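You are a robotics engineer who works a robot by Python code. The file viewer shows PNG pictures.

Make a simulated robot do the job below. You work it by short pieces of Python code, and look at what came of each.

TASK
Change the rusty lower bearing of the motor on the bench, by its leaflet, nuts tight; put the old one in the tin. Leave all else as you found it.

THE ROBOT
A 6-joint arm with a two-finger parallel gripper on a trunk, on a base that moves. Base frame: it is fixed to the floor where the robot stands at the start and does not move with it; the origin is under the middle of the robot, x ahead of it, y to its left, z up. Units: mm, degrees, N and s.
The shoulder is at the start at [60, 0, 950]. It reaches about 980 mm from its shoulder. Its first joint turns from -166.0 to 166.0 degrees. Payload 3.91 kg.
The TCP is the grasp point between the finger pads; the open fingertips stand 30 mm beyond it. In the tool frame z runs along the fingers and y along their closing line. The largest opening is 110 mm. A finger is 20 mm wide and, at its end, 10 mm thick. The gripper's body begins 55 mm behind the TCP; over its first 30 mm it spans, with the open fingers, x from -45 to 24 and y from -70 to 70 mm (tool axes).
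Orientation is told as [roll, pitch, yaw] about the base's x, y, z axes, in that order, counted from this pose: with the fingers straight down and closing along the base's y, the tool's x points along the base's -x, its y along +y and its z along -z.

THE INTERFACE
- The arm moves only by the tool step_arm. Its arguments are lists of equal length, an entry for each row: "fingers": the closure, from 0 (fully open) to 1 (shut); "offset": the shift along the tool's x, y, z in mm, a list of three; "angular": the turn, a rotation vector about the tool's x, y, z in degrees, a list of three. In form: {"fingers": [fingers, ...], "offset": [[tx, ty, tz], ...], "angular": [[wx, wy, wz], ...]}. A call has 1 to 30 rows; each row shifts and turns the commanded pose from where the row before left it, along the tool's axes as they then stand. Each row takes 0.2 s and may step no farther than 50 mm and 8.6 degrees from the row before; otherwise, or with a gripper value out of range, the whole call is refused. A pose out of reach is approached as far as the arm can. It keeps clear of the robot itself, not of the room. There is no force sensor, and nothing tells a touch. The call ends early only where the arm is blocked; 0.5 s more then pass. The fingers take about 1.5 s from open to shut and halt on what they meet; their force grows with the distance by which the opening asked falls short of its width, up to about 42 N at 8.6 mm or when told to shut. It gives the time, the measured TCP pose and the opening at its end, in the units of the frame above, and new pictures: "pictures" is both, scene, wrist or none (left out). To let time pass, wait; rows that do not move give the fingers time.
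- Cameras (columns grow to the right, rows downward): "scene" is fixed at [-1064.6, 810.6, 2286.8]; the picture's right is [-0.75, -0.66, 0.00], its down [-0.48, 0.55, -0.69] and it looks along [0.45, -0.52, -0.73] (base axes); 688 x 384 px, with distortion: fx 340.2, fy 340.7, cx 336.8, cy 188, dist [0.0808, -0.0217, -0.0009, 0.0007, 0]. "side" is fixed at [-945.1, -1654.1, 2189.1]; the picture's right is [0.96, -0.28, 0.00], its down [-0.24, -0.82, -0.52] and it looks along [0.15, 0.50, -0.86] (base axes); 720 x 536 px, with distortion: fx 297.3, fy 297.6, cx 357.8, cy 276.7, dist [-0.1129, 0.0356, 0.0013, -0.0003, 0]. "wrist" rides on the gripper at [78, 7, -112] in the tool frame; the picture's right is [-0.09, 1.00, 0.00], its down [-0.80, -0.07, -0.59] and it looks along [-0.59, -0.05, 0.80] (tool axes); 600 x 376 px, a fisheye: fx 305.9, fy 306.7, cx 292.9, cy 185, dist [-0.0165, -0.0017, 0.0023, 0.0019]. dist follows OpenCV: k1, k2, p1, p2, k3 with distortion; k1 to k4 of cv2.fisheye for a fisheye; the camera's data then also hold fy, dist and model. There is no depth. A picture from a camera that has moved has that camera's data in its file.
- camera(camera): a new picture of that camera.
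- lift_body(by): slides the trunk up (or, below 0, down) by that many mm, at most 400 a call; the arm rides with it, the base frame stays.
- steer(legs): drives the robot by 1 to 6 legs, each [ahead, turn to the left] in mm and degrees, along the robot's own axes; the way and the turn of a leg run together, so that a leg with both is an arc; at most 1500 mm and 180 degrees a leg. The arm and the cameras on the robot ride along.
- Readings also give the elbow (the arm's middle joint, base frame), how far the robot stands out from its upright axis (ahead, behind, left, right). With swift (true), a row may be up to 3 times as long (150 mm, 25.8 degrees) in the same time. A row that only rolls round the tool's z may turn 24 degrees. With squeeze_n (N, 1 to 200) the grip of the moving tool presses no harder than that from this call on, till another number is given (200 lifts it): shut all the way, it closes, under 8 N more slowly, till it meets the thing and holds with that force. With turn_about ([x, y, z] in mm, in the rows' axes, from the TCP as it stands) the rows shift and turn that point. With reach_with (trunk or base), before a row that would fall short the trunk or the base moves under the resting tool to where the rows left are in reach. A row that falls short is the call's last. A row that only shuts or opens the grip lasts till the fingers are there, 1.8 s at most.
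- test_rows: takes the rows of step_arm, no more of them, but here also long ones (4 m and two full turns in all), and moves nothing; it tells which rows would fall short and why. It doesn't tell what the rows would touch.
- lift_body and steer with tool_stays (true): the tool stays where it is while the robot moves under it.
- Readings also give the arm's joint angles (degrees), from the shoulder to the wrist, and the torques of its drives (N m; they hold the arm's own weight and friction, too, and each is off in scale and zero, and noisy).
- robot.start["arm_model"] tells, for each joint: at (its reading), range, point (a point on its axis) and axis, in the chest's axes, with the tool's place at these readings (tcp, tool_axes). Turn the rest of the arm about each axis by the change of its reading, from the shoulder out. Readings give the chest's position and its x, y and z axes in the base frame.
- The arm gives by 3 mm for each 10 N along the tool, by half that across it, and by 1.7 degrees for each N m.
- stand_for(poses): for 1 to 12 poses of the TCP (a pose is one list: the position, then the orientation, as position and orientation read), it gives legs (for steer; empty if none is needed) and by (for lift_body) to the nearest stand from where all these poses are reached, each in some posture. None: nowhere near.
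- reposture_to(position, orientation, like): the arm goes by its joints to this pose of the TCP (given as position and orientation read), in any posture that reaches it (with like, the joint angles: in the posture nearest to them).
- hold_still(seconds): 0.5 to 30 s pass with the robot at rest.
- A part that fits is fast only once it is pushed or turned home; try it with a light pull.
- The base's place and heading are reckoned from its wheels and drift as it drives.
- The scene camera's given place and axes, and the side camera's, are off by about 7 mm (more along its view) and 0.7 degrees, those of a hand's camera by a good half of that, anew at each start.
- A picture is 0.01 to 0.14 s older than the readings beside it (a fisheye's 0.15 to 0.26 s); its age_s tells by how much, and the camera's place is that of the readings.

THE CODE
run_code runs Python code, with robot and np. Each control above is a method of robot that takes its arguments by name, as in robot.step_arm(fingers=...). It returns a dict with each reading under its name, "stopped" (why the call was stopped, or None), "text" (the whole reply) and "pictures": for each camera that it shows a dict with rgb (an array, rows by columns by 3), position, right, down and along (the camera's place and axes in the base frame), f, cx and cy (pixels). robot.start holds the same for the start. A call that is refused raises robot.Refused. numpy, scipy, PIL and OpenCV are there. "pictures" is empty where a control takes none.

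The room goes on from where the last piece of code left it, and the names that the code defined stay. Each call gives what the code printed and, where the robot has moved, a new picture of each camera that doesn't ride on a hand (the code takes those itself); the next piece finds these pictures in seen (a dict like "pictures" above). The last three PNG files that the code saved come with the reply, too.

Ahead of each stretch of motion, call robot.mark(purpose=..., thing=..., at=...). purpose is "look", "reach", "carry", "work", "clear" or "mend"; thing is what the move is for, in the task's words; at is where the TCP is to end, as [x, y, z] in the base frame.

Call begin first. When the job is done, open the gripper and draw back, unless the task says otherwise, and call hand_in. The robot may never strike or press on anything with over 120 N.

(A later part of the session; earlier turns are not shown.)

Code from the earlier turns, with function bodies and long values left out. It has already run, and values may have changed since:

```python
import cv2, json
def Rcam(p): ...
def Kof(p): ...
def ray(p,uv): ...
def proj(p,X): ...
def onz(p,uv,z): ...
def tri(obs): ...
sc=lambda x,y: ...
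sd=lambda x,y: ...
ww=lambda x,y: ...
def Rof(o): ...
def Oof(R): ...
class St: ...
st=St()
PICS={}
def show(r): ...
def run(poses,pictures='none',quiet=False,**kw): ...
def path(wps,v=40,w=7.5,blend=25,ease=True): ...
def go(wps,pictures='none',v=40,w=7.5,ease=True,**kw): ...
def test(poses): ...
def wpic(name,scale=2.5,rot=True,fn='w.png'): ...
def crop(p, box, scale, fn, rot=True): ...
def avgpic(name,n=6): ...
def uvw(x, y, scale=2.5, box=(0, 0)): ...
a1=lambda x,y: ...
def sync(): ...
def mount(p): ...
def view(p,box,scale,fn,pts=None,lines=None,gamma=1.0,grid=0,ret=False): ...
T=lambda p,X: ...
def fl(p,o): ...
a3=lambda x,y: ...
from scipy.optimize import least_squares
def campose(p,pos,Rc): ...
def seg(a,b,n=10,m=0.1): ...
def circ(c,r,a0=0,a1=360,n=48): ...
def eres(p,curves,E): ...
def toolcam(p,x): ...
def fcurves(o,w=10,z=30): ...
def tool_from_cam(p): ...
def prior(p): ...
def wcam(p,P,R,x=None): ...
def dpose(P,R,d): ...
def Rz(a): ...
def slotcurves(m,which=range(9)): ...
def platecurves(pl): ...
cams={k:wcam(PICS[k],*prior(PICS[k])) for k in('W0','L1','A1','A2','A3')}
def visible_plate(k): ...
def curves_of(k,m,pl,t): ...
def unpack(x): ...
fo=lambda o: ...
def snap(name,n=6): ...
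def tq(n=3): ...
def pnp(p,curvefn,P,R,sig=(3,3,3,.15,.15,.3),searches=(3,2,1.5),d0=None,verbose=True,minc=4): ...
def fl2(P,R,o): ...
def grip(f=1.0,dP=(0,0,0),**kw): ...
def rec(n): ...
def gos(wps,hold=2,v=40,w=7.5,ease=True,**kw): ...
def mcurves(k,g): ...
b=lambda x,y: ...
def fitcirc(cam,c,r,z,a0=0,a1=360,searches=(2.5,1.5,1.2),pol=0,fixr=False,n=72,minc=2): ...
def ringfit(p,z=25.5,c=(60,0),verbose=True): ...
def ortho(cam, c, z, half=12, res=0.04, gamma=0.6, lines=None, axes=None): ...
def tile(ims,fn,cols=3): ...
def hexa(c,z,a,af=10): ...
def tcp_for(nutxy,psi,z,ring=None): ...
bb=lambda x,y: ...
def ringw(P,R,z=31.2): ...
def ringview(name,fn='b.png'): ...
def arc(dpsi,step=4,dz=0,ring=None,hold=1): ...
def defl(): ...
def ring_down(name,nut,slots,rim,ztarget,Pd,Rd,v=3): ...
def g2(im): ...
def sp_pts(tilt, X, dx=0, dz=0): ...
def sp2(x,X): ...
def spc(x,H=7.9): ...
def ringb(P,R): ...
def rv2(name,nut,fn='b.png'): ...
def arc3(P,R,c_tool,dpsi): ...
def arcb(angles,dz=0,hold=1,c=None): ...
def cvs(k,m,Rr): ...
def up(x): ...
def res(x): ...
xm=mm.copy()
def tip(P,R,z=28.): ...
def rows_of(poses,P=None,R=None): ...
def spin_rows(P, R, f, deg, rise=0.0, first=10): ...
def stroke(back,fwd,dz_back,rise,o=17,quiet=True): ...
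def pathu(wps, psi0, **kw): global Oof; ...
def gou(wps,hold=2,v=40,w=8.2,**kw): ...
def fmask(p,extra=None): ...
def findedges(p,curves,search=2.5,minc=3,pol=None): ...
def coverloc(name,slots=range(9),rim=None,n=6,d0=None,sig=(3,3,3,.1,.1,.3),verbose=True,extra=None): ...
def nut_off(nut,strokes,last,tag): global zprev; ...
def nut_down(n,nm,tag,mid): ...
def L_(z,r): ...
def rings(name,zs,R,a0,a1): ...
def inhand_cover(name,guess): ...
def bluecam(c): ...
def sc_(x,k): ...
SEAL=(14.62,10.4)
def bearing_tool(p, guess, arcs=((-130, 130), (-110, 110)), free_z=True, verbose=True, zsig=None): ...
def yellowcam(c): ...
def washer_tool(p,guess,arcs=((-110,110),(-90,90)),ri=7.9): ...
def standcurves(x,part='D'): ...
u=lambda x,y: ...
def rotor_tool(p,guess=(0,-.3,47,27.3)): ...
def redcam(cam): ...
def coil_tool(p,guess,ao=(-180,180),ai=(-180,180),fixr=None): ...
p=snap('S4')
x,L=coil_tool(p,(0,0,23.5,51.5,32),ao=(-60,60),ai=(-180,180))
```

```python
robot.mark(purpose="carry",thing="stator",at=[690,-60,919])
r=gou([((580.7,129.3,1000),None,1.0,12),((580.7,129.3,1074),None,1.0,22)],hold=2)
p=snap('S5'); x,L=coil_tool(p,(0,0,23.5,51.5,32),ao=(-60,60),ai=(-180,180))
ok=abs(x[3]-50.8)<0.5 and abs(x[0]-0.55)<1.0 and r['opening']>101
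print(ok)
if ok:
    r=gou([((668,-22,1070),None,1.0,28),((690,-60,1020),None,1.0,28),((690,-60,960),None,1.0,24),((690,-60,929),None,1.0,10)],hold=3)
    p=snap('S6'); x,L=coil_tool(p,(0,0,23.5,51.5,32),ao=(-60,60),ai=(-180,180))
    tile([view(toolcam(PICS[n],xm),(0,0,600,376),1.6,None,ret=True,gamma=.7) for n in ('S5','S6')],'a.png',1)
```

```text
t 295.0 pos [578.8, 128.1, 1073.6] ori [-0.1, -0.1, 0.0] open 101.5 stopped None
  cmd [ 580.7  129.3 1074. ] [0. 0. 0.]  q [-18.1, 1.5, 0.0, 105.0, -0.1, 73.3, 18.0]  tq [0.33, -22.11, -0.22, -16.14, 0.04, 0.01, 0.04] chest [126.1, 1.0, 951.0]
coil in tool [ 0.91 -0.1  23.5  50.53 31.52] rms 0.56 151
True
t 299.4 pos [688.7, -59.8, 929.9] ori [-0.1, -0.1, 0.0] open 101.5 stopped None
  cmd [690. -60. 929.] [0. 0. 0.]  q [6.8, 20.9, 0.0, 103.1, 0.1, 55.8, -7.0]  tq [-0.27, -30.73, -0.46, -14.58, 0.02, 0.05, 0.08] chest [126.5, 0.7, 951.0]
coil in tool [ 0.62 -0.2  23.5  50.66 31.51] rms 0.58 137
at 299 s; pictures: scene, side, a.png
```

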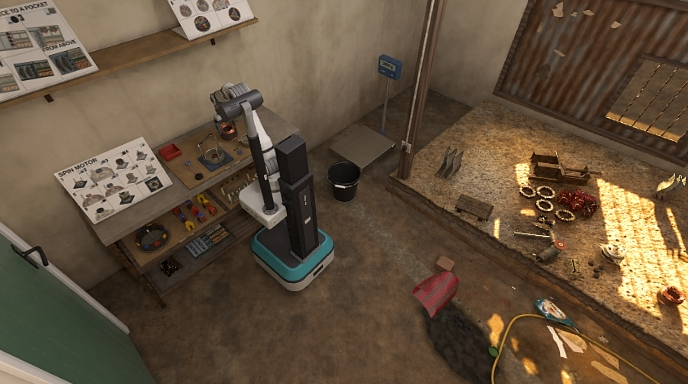

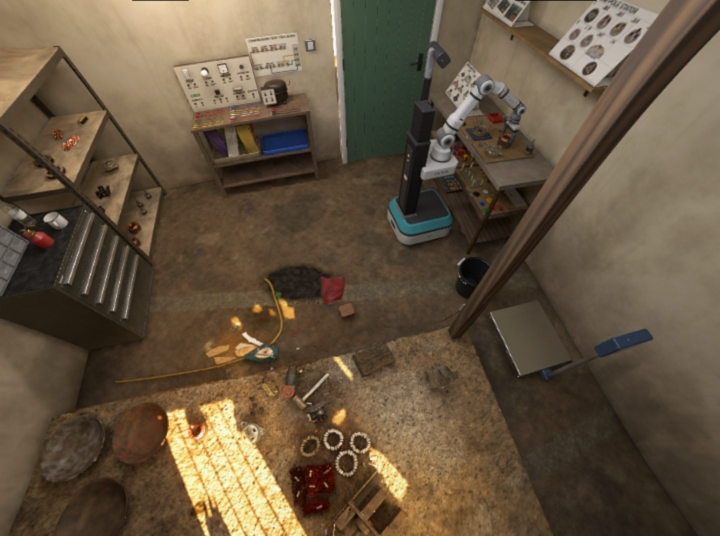

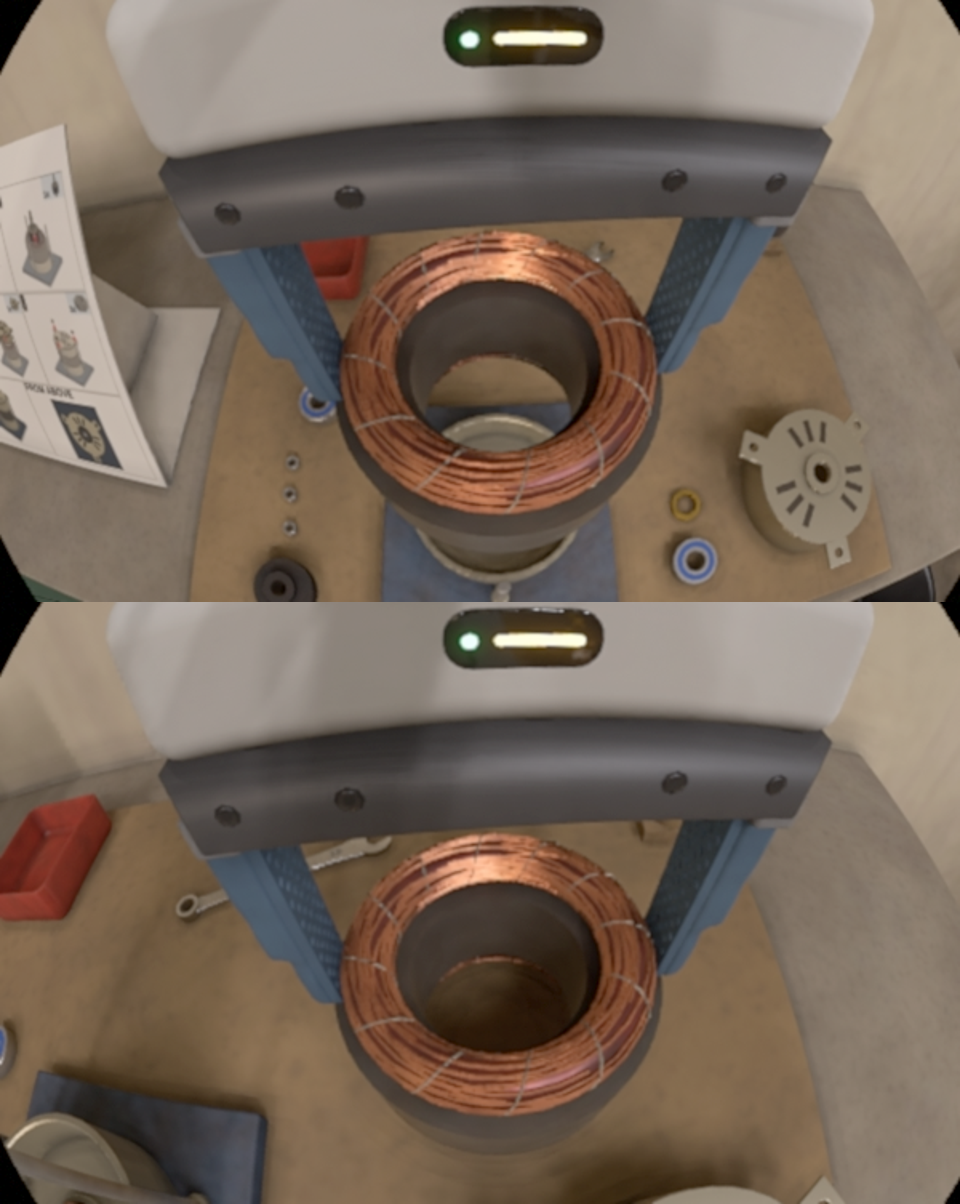

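```python
def lower_until(z0,zmin,step=2.0,v=4,thr=1.3,tq_thr=1.5,off=None):
    t0=np.array(st.last['joint torques']); off=st.last['position'][2]-st.P[2] if off is None else off
    z=z0
    while True:
        r=gou([((st.P[0],st.P[1],z),None,st.f,v)],hold=1,quiet=True)
        d=r['position'][2]-st.P[2]-off; dt=np.array(r['joint torques'])-t0
        print('cmd z',round(z,2),'pos',r['position'],'short',round(d,2),'dtq',dt.round(2),'open',r['opening'])
        if r['stopped'] or (d>thr and dt[1]>tq_thr*0.5) or dt[1]>tq_thr*2 or z-step<zmin-1e-6: return r
        z-=step
r=lower_until(920,908,step=2.5)
```

```text
cmd z 920 pos [689.6, -60.7, 920.1] short -0.8 dtq [ 1.14  1.18  0.2   1.39 -0.03  0.1  -0.02] open 101.5
cmd z 917.5 pos [689.1, -60.8, 920.1] short 1.7 dtq [ 0.93  4.3   0.18  4.07  0.46  0.28 -0.17] open 101.5
at 301 s; pictures: scene, side
```

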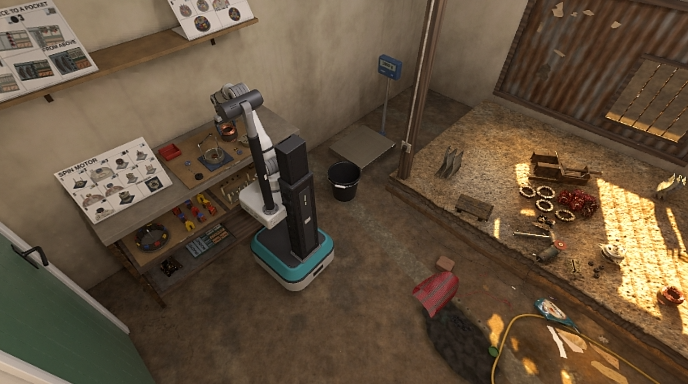

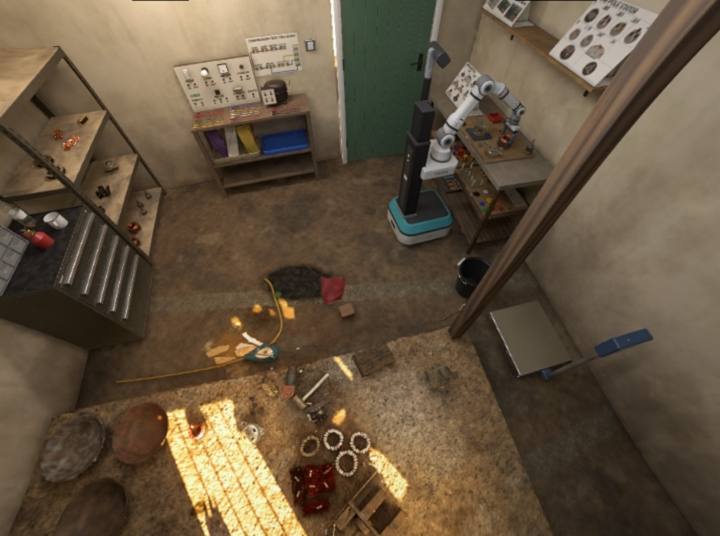

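```python
rec('stator_down'); snap('S7')
robot.mark(purpose="clear",thing="stator",at=[690,-60,960])
r=run([(np.array([690,-60,919.8]),st.R.copy(),1.0),(np.array([690,-60,919.8]),st.R.copy(),0.0),(np.array([690,-60,919.8]),st.R.copy(),0.0)]); rec('stator_rel')
p=snap('S8'); x,L=coil_tool(p,(0,0,23.5,51.5,32),ao=(-60,60),ai=(-180,180))
r=gou([((690,-60,950),None,0.0,20)],hold=0,quiet=True)
robot.mark(purpose="reach",thing="rusty lower bearing",at=[580.7,128.9,975])
r=gou([((680,-40,1012),None,fo(90),40),((595,105,1015),None,fo(50),45),((580.7,128.9,1000),None,fo(48),25),((580.7,128.9,965),None,fo(48),25)],hold=3)
p=snap('T1')
view(p,(0,0,600,376),2,'a.png',gamma=0.7)
view(p,(220,180,400,376),5,'b.png',gamma=0.6)
```

```text
t 302.7 pos [688.6, -59.8, 920.7] ori [-0.1, -0.1, 0.1] open 110.1 stopped None
  cmd [690.  -60.  919.8] [0. 0. 0.]  q [6.8, 21.7, 0.0, 103.5, 0.1, 54.7, -7.0]  tq [0.15, -20.51, -0.27, -8.7, 0.07, -0.05, 0.05] chest [126.4, 0.4, 949.1]
coil in tool [ 0.16 -0.55 23.5  50.93 31.71] rms 0.55 132
t 306.3 pos [579.0, 128.8, 965.3] ori [-0.3, 0.0, 0.1] open 48.5 stopped None
  cmd [580.7 128.9 965. ] [0. 0. 0.]  q [-18.1, 6.9, 0.0, 116.4, -0.2, 56.8, 18.1]  tq [0.12, -14.18, -0.06, -8.17, 0.06, -0.04, 0.08] chest [126.3, 0.4, 949.1]
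at 306 s; pictures: scene, side, a.png, b.png
```

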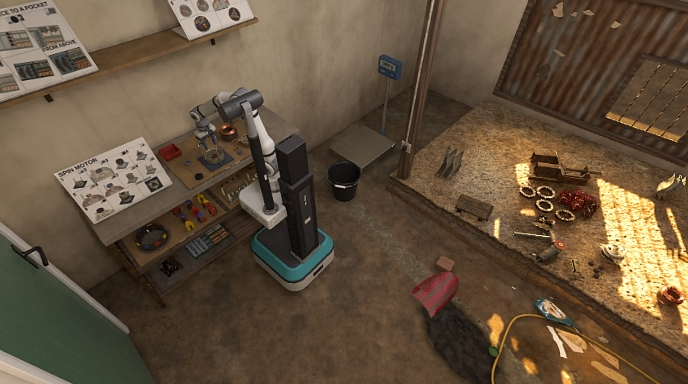

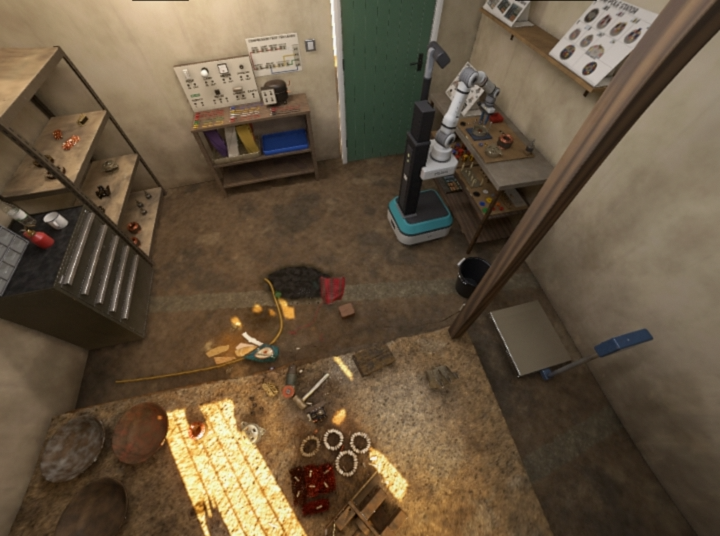

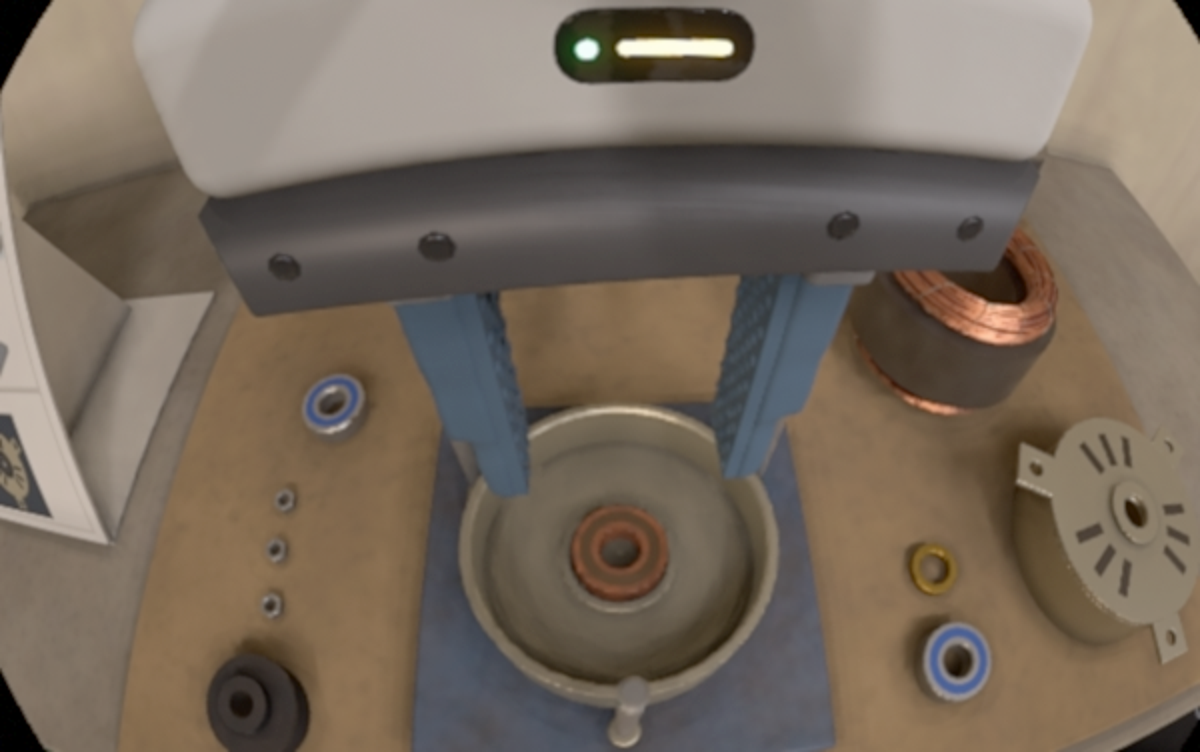

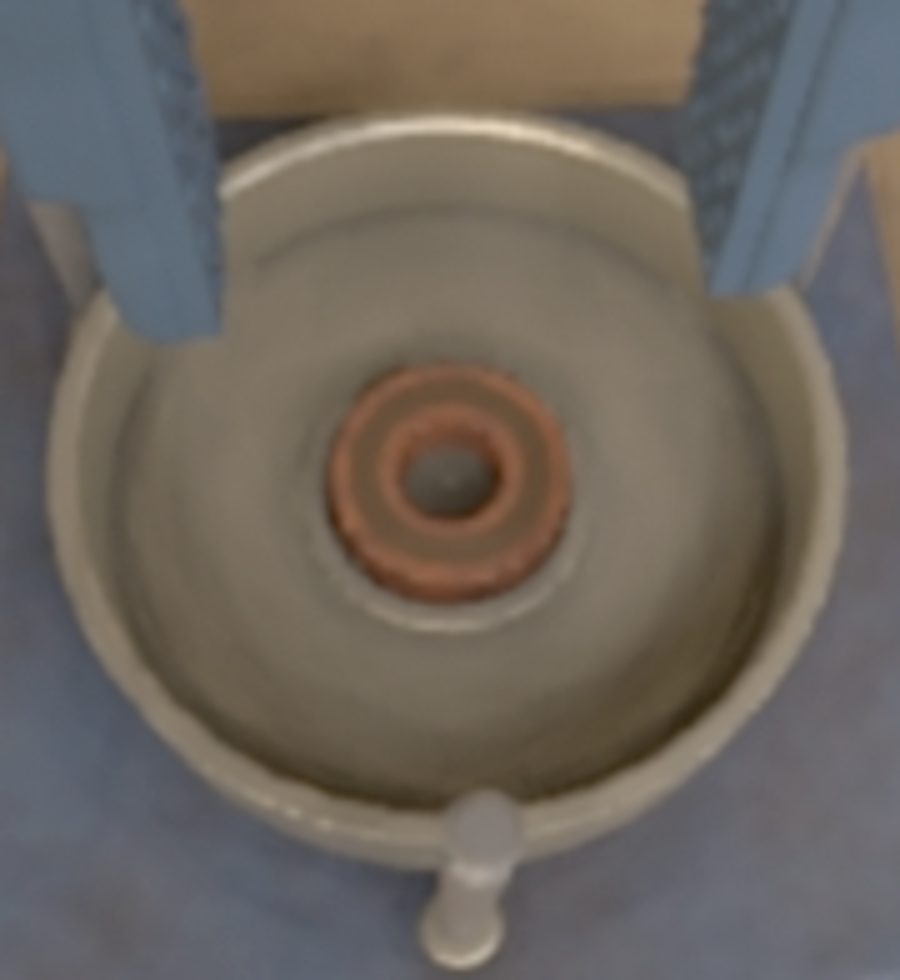

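```python
p=PICS['T1']; P,R=prior(p); print(P,Oof(R)); cam=wcam(p,P,R); cams['T1']=cam
rc=redcam(cam)
def fit_rusty(rc,guess):
    x=np.array(guess,float)
    cf=lambda x:[circ(x,SEAL[0],-180,180,60),circ(x,SEAL[1],-180,180,48)]
    for sr in (2,1.5,1.0):
        E=findedges(rc,cf(x),search=sr,minc=4)
        f=least_squares(lambda x:eres(rc,cf(x),E)/.3,x,loss='soft_l1');x=f.x
    return x,np.std(f.fun)*.3,len(f.fun)
for z in (855,860,865):
    print(fit_rusty(rc,np.r_[onz(cam,uvw(450,465,5,(220,180,400,376)),z)[:2],z]))
for z in (850,852,854,856,858,860,862): print(z,onz(cam,uvw(450,465,5,(220,180,400,376)),z), onz(cam,uvw(452,628,5,(220,180,400,376)),z),onz(cam,uvw(450,207,5,(220,180,400,376)),z))
print(fitcirc(cam,(579.2,128.6),55,878.5,-110,110)[:2], fitcirc(cam,(579.2,128.6),51.5,878.5,100,260)[:2])
```

```text
[579.3  128.85 965.89] [-0.26  0.05  0.06]
(array([583.17, 128.06, 856.09]), np.float64(0.36737412262586966), 68)
(array([582.84, 128.08, 856.81]), np.float64(0.43177146853701825), 72)
(array([582.35, 128.  , 858.07]), np.float64(0.5053159907080781), 71)
850 [586.45 127.75 850.  ] [559.87 129.87 850.  ] [633.33 123.45 850.  ]
852 [585.7  127.84 852.  ] [559.35 129.94 852.  ] [632.16 123.57 852.  ]
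854 [584.94 127.93 854.  ] [558.83 130.01 854.  ] [630.99 123.7  854.  ]
856 [584.19 128.02 856.  ] [558.31 130.08 856.  ] [629.82 123.83 856.  ]
858 [583.44 128.11 858.  ] [557.79 130.15 858.  ] [628.65 123.96 858.  ]
860 [582.68 128.2  860.  ] [557.27 130.22 860.  ] [627.49 124.09 860.  ]
862 [581.93 128.29 862.  ] [556.75 130.29 862.  ] [626.32 124.21 862.  ]
(array([577.09, 129.01,  55.79]), np.float64(0.5220140030759719)) (array([579.16, 128.88,  51.91]), np.float64(0.3037567271370511))
at 306 s; pictures: none, as the robot has not moved
```

```python
robot.mark(purpose="reach",thing="rusty lower bearing",at=[580.7,128.7,892])
r=gou([((580.7,128.7,930),(0,0,-63.25),fo(46),25)],hold=3)
p=snap('T2'); P,R=prior(p); print(P,Oof(R)); cam=wcam(p,P,R); cams['T2']=cam
c=np.array([579.2,128.6])
L=[circ([*c,867],17.5),circ([*c,860],22,0,360),circ([*c,878.5],55.3),circ([*c,854],51.9)]
view(cam,(0,0,600,376),2,'a.png',gamma=0.7)
tile([view(cam,(250,195,370,315),6,None,ret=True,gamma=0.7,lines=l) for l in (None,L)],'b.png',2)
```

```text
t 308.8 pos [579.1, 129.4, 929.7] ori [-0.1, -0.2, -62.9] open 46.6 stopped None
  cmd [580.7 128.7 930. ] [  0.     0.   -63.25]  q [-18.2, 9.5, 0.0, 119.4, -0.2, 51.2, 81.4]  tq [0.23, -15.84, -0.3, -7.95, 0.06, -0.05, 0.01] chest [126.3, 0.4, 949.1]
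[579.71 130.34 929.84] [ -0.12  -0.2  -62.91]
at 309 s; pictures: scene, side, a.png, b.png
```

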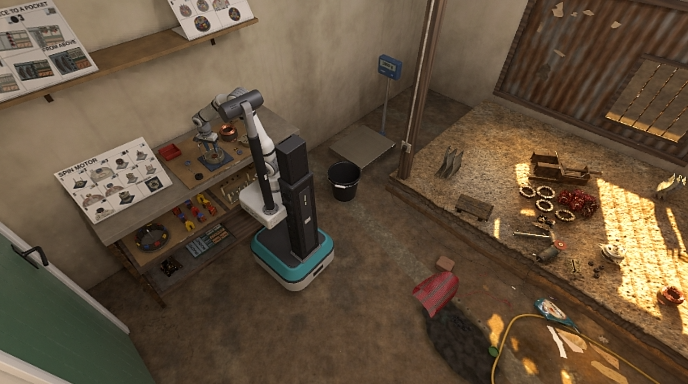

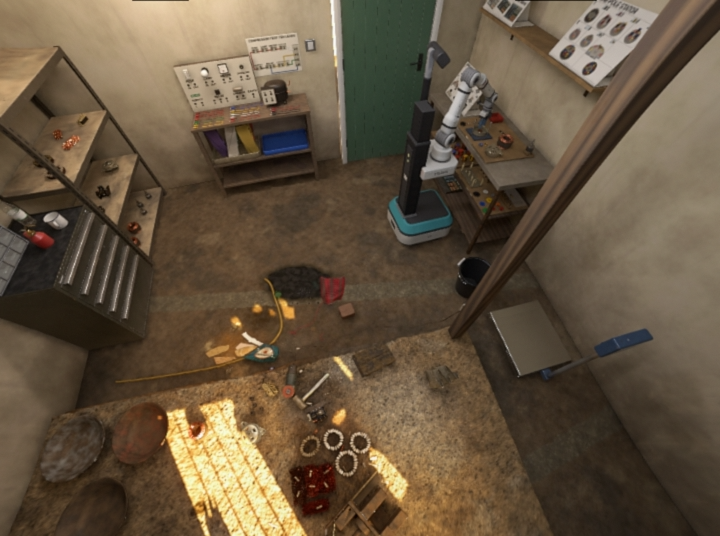

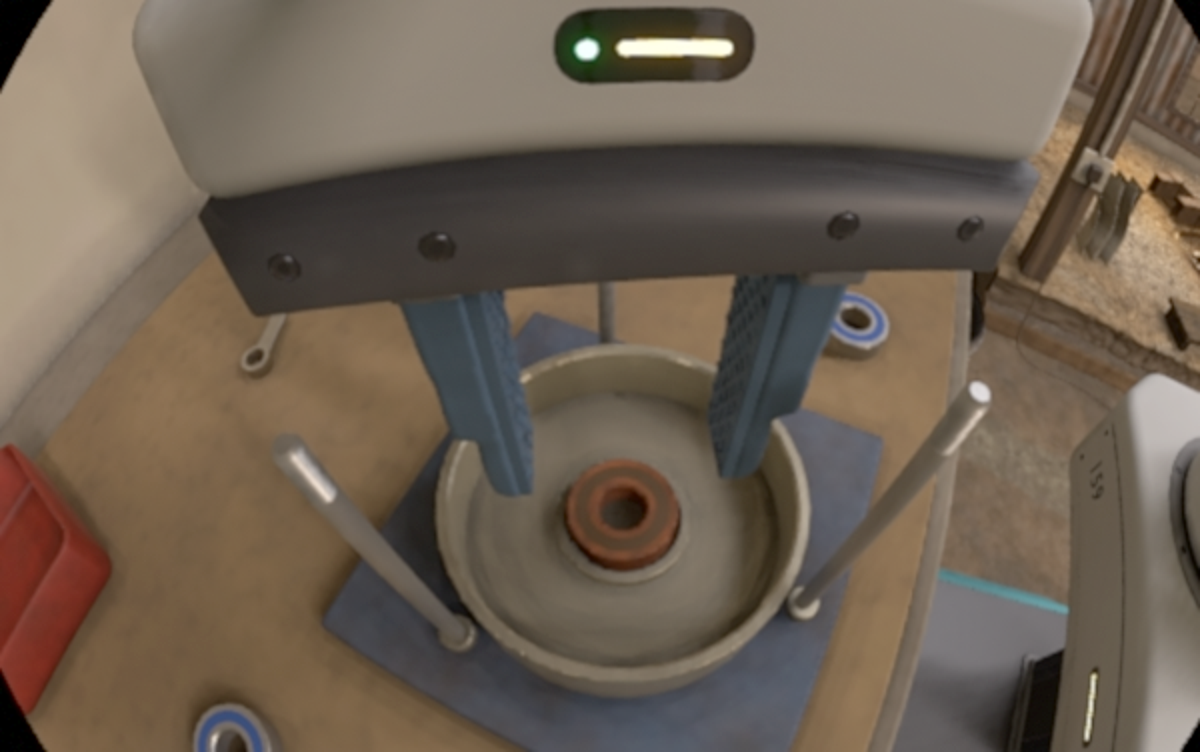

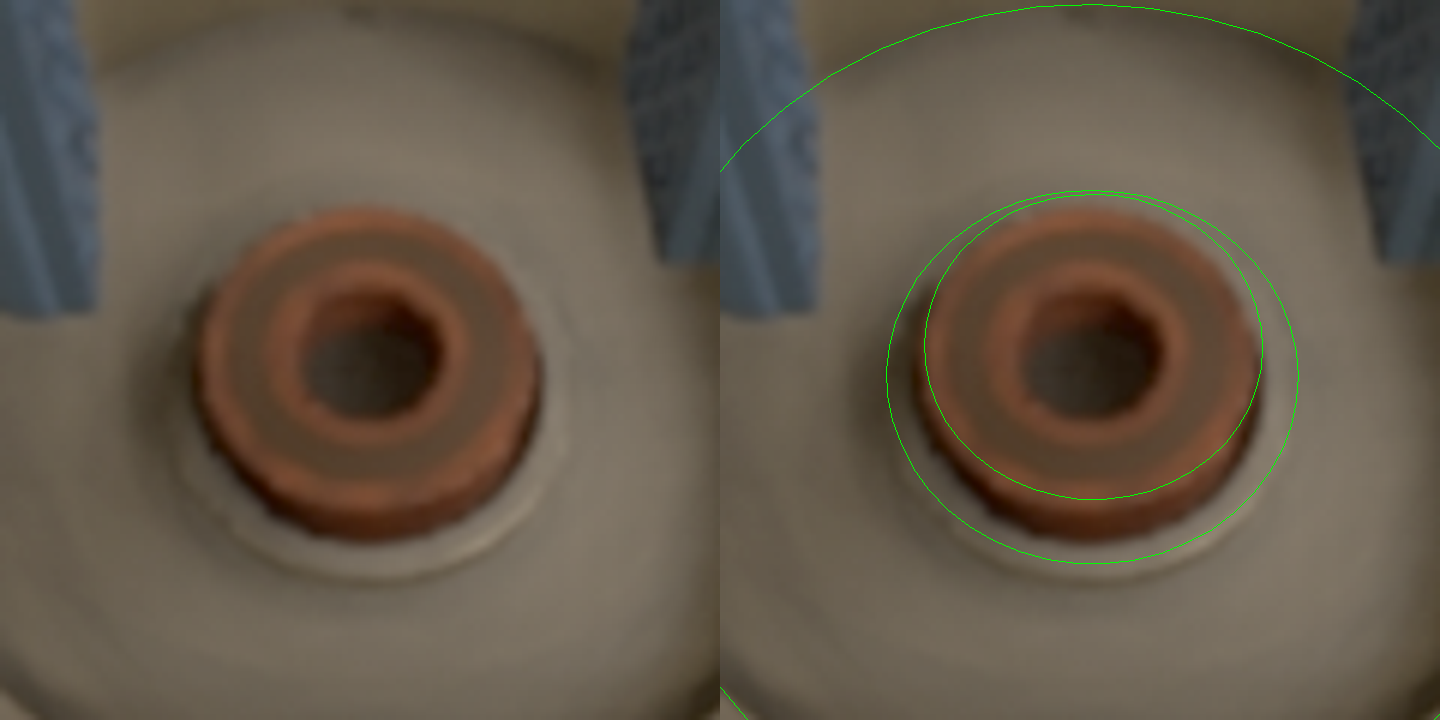

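```python
def fingermask(p,o):
    tc=toolcam(p,xm); M=np.zeros((376,600),np.uint8)
    for s in(-1,1):
        pts=np.array([[x,s*(o/2-0.6+t)-0.3,z] for x in(-11,11) for (t,z) in((0,31),(11,31),(0,-55),(24,-55),(18,8))])
        h=cv2.convexHull(proj(tc,pts).astype(np.float32)).reshape(-1,2)
        cv2.fillConvexPoly(M,h.round().astype(np.int32),1)
    return cv2.dilate(M,np.ones((3,3),np.uint8))
def rusty_tool(p,guess,o,fixr=None):
    tc=toolcam(p,xm); rc=redcam(tc); rc['mask']=fingermask(p,o)
    x=np.array(list(guess)+[14.4,10.4],float)
    cf=lambda x:[circ(x[:3],x[3],-180,180,60),circ(x[:3],x[4],-180,180,48),circ(x[:3],17.4,110,250,24)]
    for sr in (3,1.5,1.0):
        E=findedges(rc,cf(x),search=sr,minc=4)
        f=least_squares(lambda x:np.r_[eres(rc,cf(x),E)/.3,(x[2]-guess[2])/.05],x,loss='soft_l1');x=f.x
    print('rusty',x.round(2),round(np.std(f.fun)*.3,2),len(f.fun)); return x,cf(x)
def rim_tool(p,guess,o):
    tc=toolcam(p,xm); tc.pop('_f',None); tc['mask']=fingermask(p,o)
    x=np.array(list(guess)+[55.0,51.9],float)
    cf=lambda x:[circ(x[:3],x[3],70,290,80),circ(x[:3],x[4],-80,80,60)]
    for sr in (3,1.5,1.0):
        E=findedges(tc,cf(x),search=sr,minc=4)
        f=least_squares(lambda x:np.r_[eres(tc,cf(x),E)/.3,(x[2]-guess[2])/.05],x,loss='soft_l1');x=f.x
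    print('rim',x.round(2),round(np.std(f.fun)*.3,2),len(f.fun)); return x,cf(x)
p=PICS['T2']
for z in (62,64,66): xb,Lb=rusty_tool(p,(1,0,z),46.6)
xr,Lr=rim_tool(p,(1,0,51.3),46.6)
p=PICS['T1']
for z in (98,100,102): rusty_tool(p,(0,0,z),48.5)
rim_tool(p,(0,0,87.2),48.5)
view(toolcam(PICS['T2'],xm),(205,160,415,360),5,'a.png',lines=Lb+Lr,gamma=.7)
```

```text
rusty [ 0.52 -0.36 62.01 14.08 10.75] 0.47 121
rusty [-0.39 -0.43 64.02 14.26 10.88] 0.47 128
rusty [-1.35 -0.5  66.01 14.41 11.  ] 0.44 128
rim [ 0.36 -0.58 51.3  55.83 51.88] 0.34 89
rusty [ 0.25  0.22 97.99 13.82 11.16] 0.34 128
rusty [-0.51  0.11 99.99 13.94 11.26] 0.33 124
rusty [ -1.31   0.02 101.99  14.06  11.36] 0.35 124
rim [ 1.83  0.7  87.2  55.5  50.52] 0.42 94
at 309 s; pictures: a.png
```

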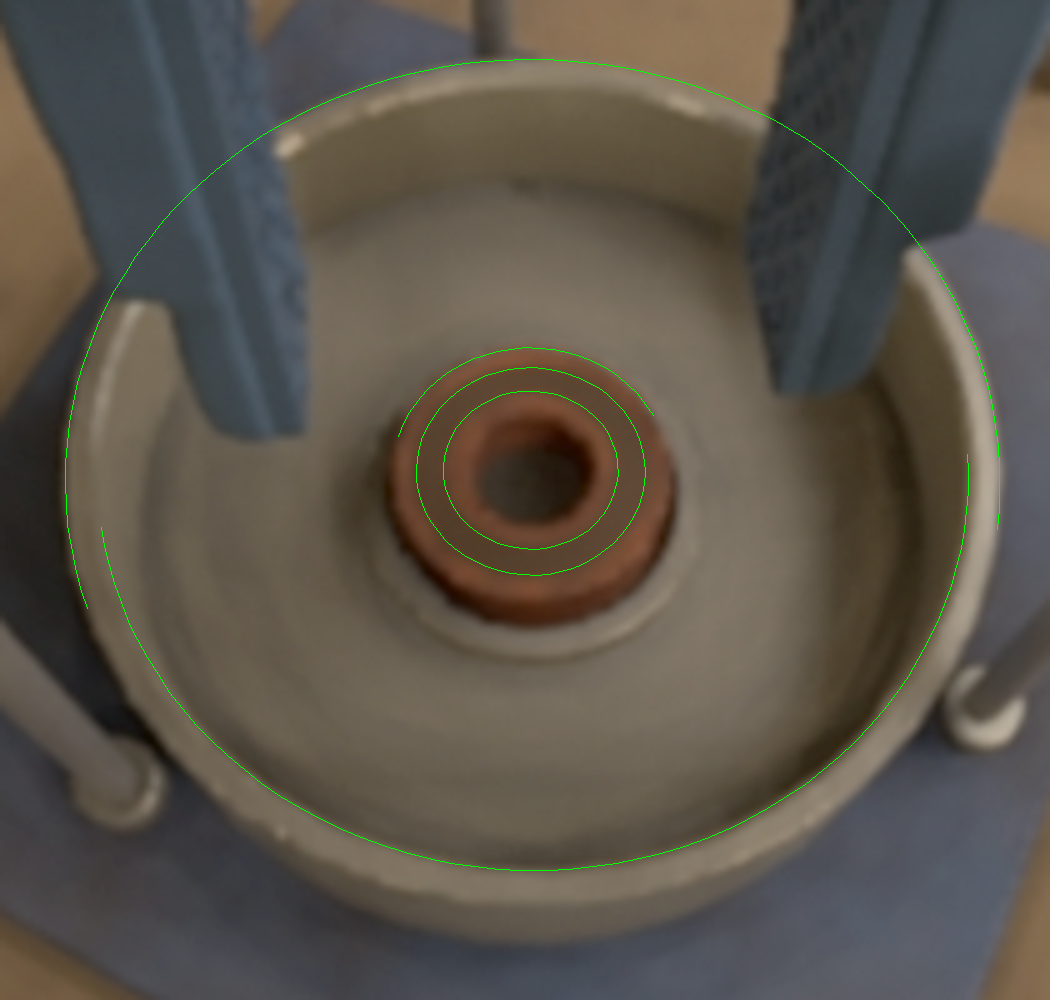

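```python
tc=toolcam(PICS['T2'],xm); B=(205,160,415,360)
for z in (66,68,70,72,74):
    print(z,[round(float(np.hypot(*(onz(tc,uvw(*q,5,B),z)[:2]-[0.2,-0.45]))),1) for q in ((537,626),(537,655),(372,520),(697,520),(535,183),(143,500),(920,500))])
```

```text
66 [19.5, 23.2, 20.6, 21.3, 45.4, 49.4, 49.6]
68 [18.8, 22.6, 20.6, 21.3, 46.8, 49.9, 50.1]
70 [18.1, 21.9, 20.6, 21.4, 48.2, 50.4, 50.6]
72 [17.5, 21.3, 20.7, 21.5, 49.6, 50.9, 51.2]
74 [16.8, 20.7, 20.8, 21.7, 51.0, 51.4, 51.8]
at 309 s; pictures: none, as the robot has not moved
```

```python
r=gou([((580.5,128.4,905),None,fo(46),14),((580.5,128.4,890.6),None,fo(46),7)],hold=2)
p=snap('T3'); xb,Lb=rusty_tool(p,(0,-.3,23.7),46.3); xr,Lr=rim_tool(p,(0,0,12),46.3)
view(p,(0,0,600,376),2,'a.png',gamma=0.7)
```

```text
t 310.5 pos [579.2, 128.4, 889.8] ori [-0.1, -0.1, -62.9] open 46.6 stopped None
  cmd [580.5 128.4 890.6] [  0.     0.   -63.25]  q [-18.2, 13.0, 0.0, 122.0, -0.3, 45.0, 81.3]  tq [0.24, -16.94, -0.23, -7.46, 0.09, 0.05, 0.04] chest [126.3, 0.4, 949.1]
rusty [ 0.08 -0.4  23.71 14.34 10.79] 0.5 107
rim [-0.54 -0.49 12.   55.96 53.12] 0.26 69
at 311 s; pictures: scene, side, a.png
```

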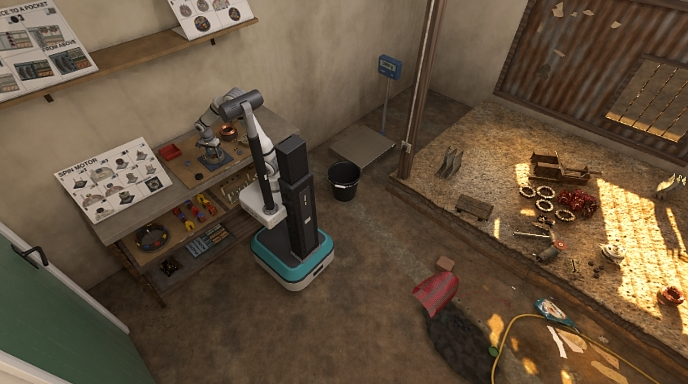

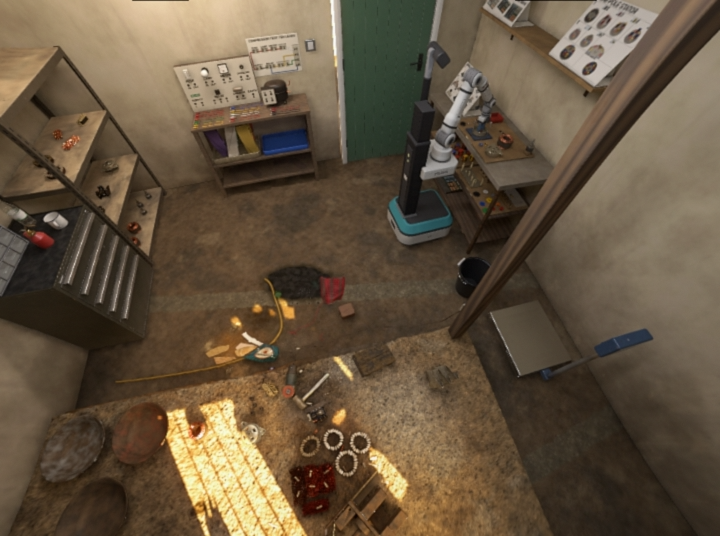

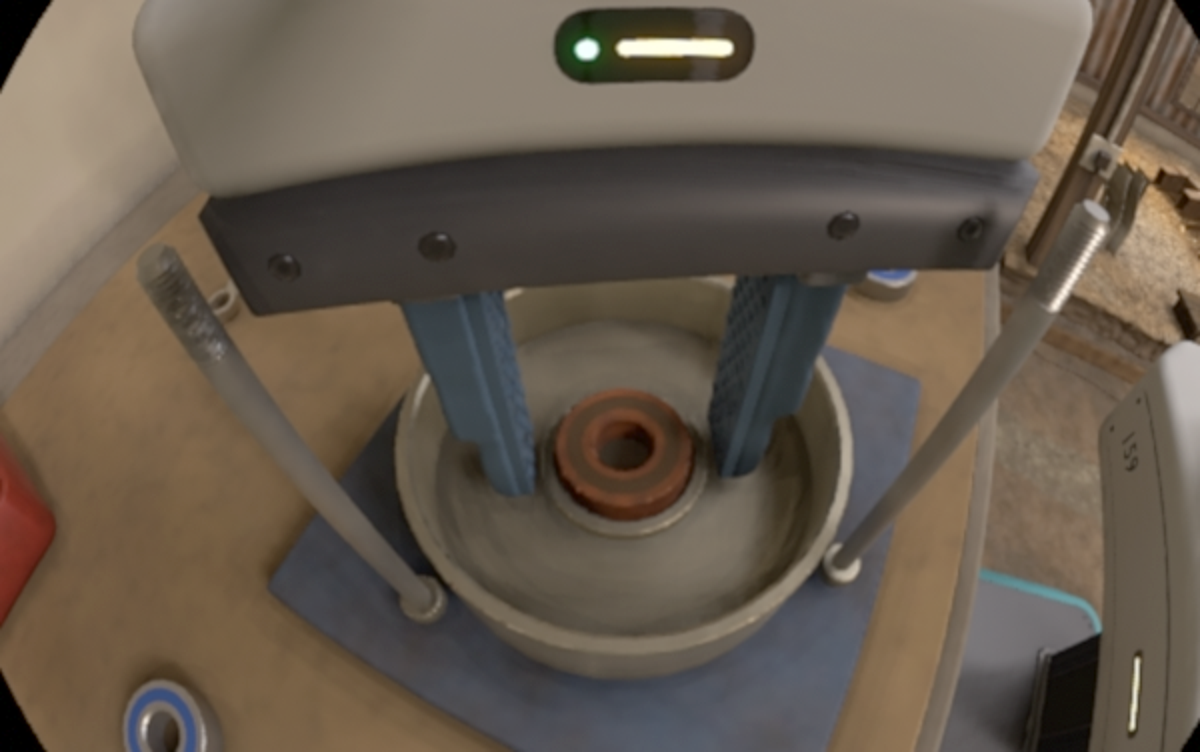

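```python
r=grip(1.0); r=run([(st.P,st.R,1.0)]); rec('lb_on'); p=snap('T4'); xb,Lb=rusty_tool(p,(0,-.3,23.7),33.5)
robot.mark(purpose="work",thing="rusty lower bearing",at=[580.5,128.4,900])
r=gou([((580.5,128.4,900),None,1.0,3)],hold=2)
p=snap('T5'); xb5,Lb5=rusty_tool(p,(0,-.3,23.7),33.5)
tile([view(toolcam(PICS[n],xm),(250,170,375,295),6,None,ret=True,lines=Lb if n=='T5' else None,gamma=.7) for n in ('T4','T5')],'a.png',2)
```

```text
t 311.6 pos [579.1, 128.1, 889.6] ori [-0.1, 0.0, -62.9] open 43.7 stopped None
  cmd [580.5 128.4 890.6] [  0.     0.   -63.25]  q [-18.1, 13.1, 0.0, 122.0, -0.2, 45.0, 81.2]  tq [-0.01, -16.11, -0.08, -7.85, -0.01, -0.08, 0.06] chest [126.3, 0.4, 949.1]
t 311.9 pos [579.1, 128.1, 889.6] ori [-0.1, 0.0, -62.9] open 43.7 stopped None
  cmd [580.5 128.4 890.6] [  0.     0.   -63.25]  q [-18.1, 13.1, 0.0, 122.0, -0.2, 45.0, 81.2]  tq [0.22, -16.34, -0.26, -7.52, 0.1, -0.04, 0.06] chest [126.3, 0.4, 949.1]
rusty [ 0.14  0.1  23.72 14.22 10.75] 0.48 104
t 313.4 pos [580.1, 129.2, 900.9] ori [-0.1, 0.0, -62.9] open 33.8 stopped None
  cmd [580.5 128.4 900. ] [  0.     0.   -63.25]  q [-18.1, 12.2, 0.0, 121.4, -0.2, 46.5, 81.1]  tq [0.3, -15.76, -0.18, -7.59, 0.02, 0.01, 0.03] chest [126.3, 0.4, 949.1]
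rusty [ 0.59 -0.28 23.71 14.17 10.64] 0.45 106
at 313 s; pictures: scene, side, a.png
```

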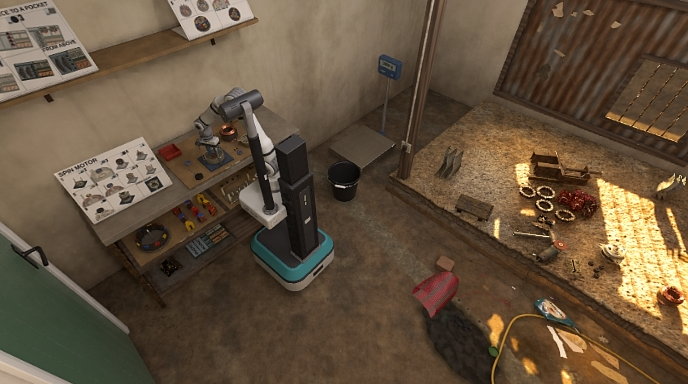

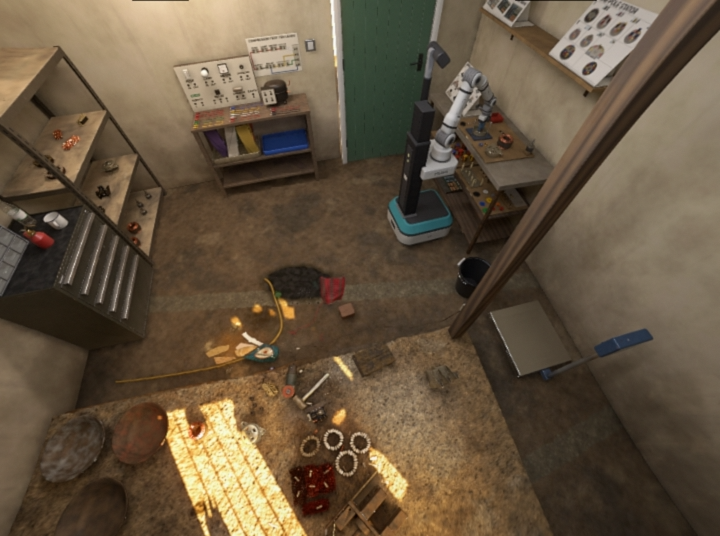

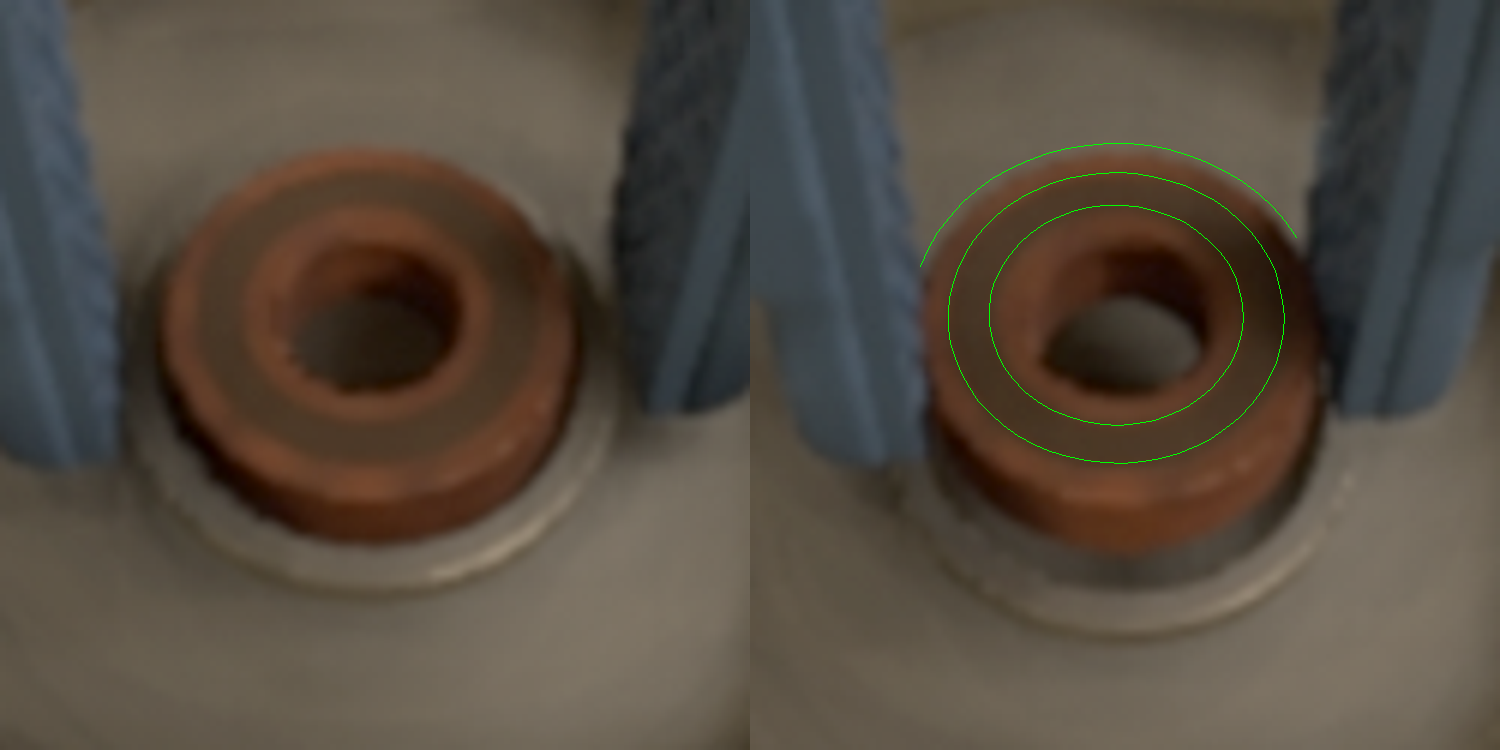

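```python
robot.mark(purpose="carry",thing="old bearing",at=[818,272,870])
r=gou([((580.5,128.4,940),None,1.0,25),((580.5,128.4,1012),None,1.0,40),((720,215,1012),(0,0,-18),1.0,45),((812,270,960),(0,0,0),1.0,40),((818,272,925),(0,0,0),1.0,20)],hold=3)
p=snap('T6'); P,R=prior(p); cam=wcam(p,P,R); cams['T6']=cam
view(cam,(0,0,600,376),2,'a.png',gamma=0.7,lines=[circ([818,272,834],17.5)])
```

```text
t 317.1 pos [817.1, 272.9, 924.3] ori [0.1, 0.2, 0.1] open 33.8 stopped None
  cmd [818. 272. 925.] [0. 0. 0.]  q [-23.3, 47.7, 0.0, 57.6, 0.2, 74.8, 23.0]  tq [0.14, -32.19, -0.31, -9.4, 0.06, 0.11, 0.05] chest [126.5, 0.5, 949.1]
at 317 s; pictures: scene, side, a.png
```

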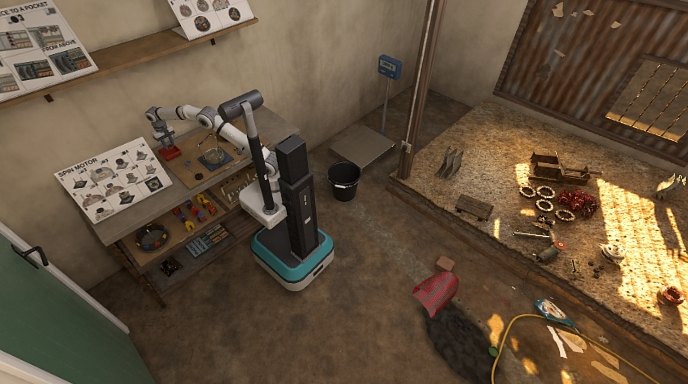

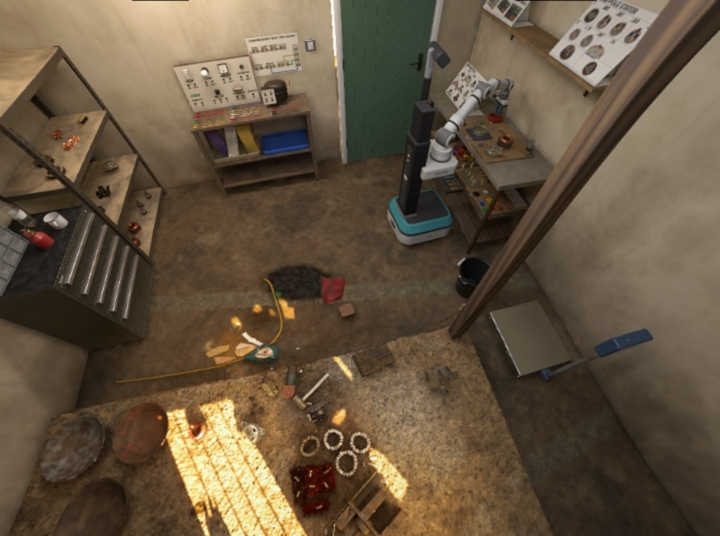

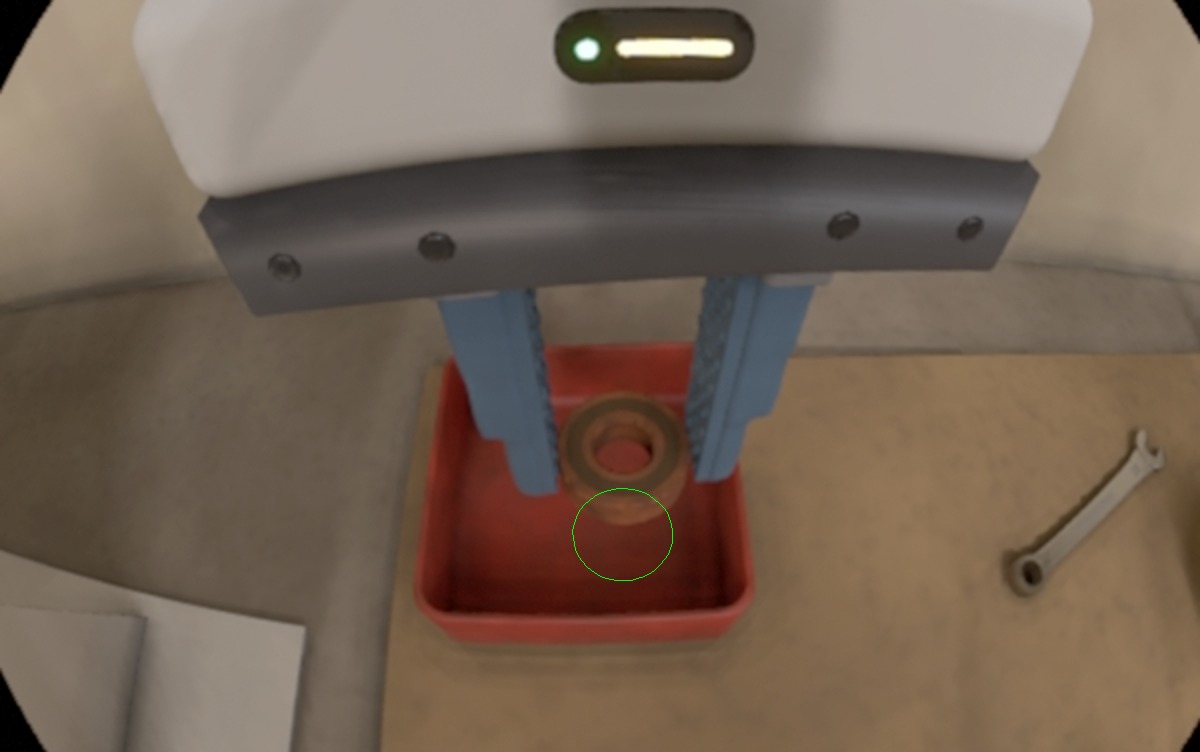

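```python
B=(0,0,600,376)
for z in (862,868):
    print(z,[onz(cam,uvw(*q,2,B),z)[:2].round(1) for q in ((428,520),(747,520),(590,615),(620,346))])
print([onz(cam,uvw(*q,2,B),832.1)[:2].round(1) for q in ((590,641),(455,638),(718,636))],[onz(cam,uvw(*q,2,B),834)[:2].round(1) for q in ((620,400),(455,520),(718,520))])
```

```text
862 [array([814.9, 333.7]), array([807.2, 234.9]), array([782.2, 284.9]), array([878.7, 267.7])]
868 [array([812.3, 331.8]), array([804.8, 236.5]), array([780.7, 284.8]), array([873.8, 268.2])]
[array([780.8, 286.2]), array([783.6, 331.6]), array([778. , 243.9])] [array([874.1, 268. ]), array([827. , 331.9]), array([819.6, 237.9])]
at 317 s; pictures: none, as the robot has not moved
```

```python
robot.mark(purpose="carry",thing="old bearing",at=[824,282,869.5])
r=gou([((824,282,902),None,1.0,20),((824,282,872.5),None,1.0,12)],hold=2)
r=lower_until(870.5,866,step=1.5,thr=1.0,tq_thr=1.2)
```

```text
t 318.6 pos [822.8, 283.4, 872.2] ori [0.1, 0.2, 0.1] open 33.8 stopped None
  cmd [824.  282.  872.5] [0. 0. 0.]  q [-23.9, 51.7, 0.0, 58.3, 0.2, 70.2, 23.6]  tq [0.41, -33.01, -0.12, -9.19, 0.03, 0.1, 0.03] chest [126.4, 0.4, 949.2]
cmd z 870.5 pos [821.4, 283.7, 870.6] short 0.4 dtq [ 0.09  2.83 -0.09  1.36 -0.19 -0.12  0.01] open 33.8
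at 319 s; pictures: scene, side
```

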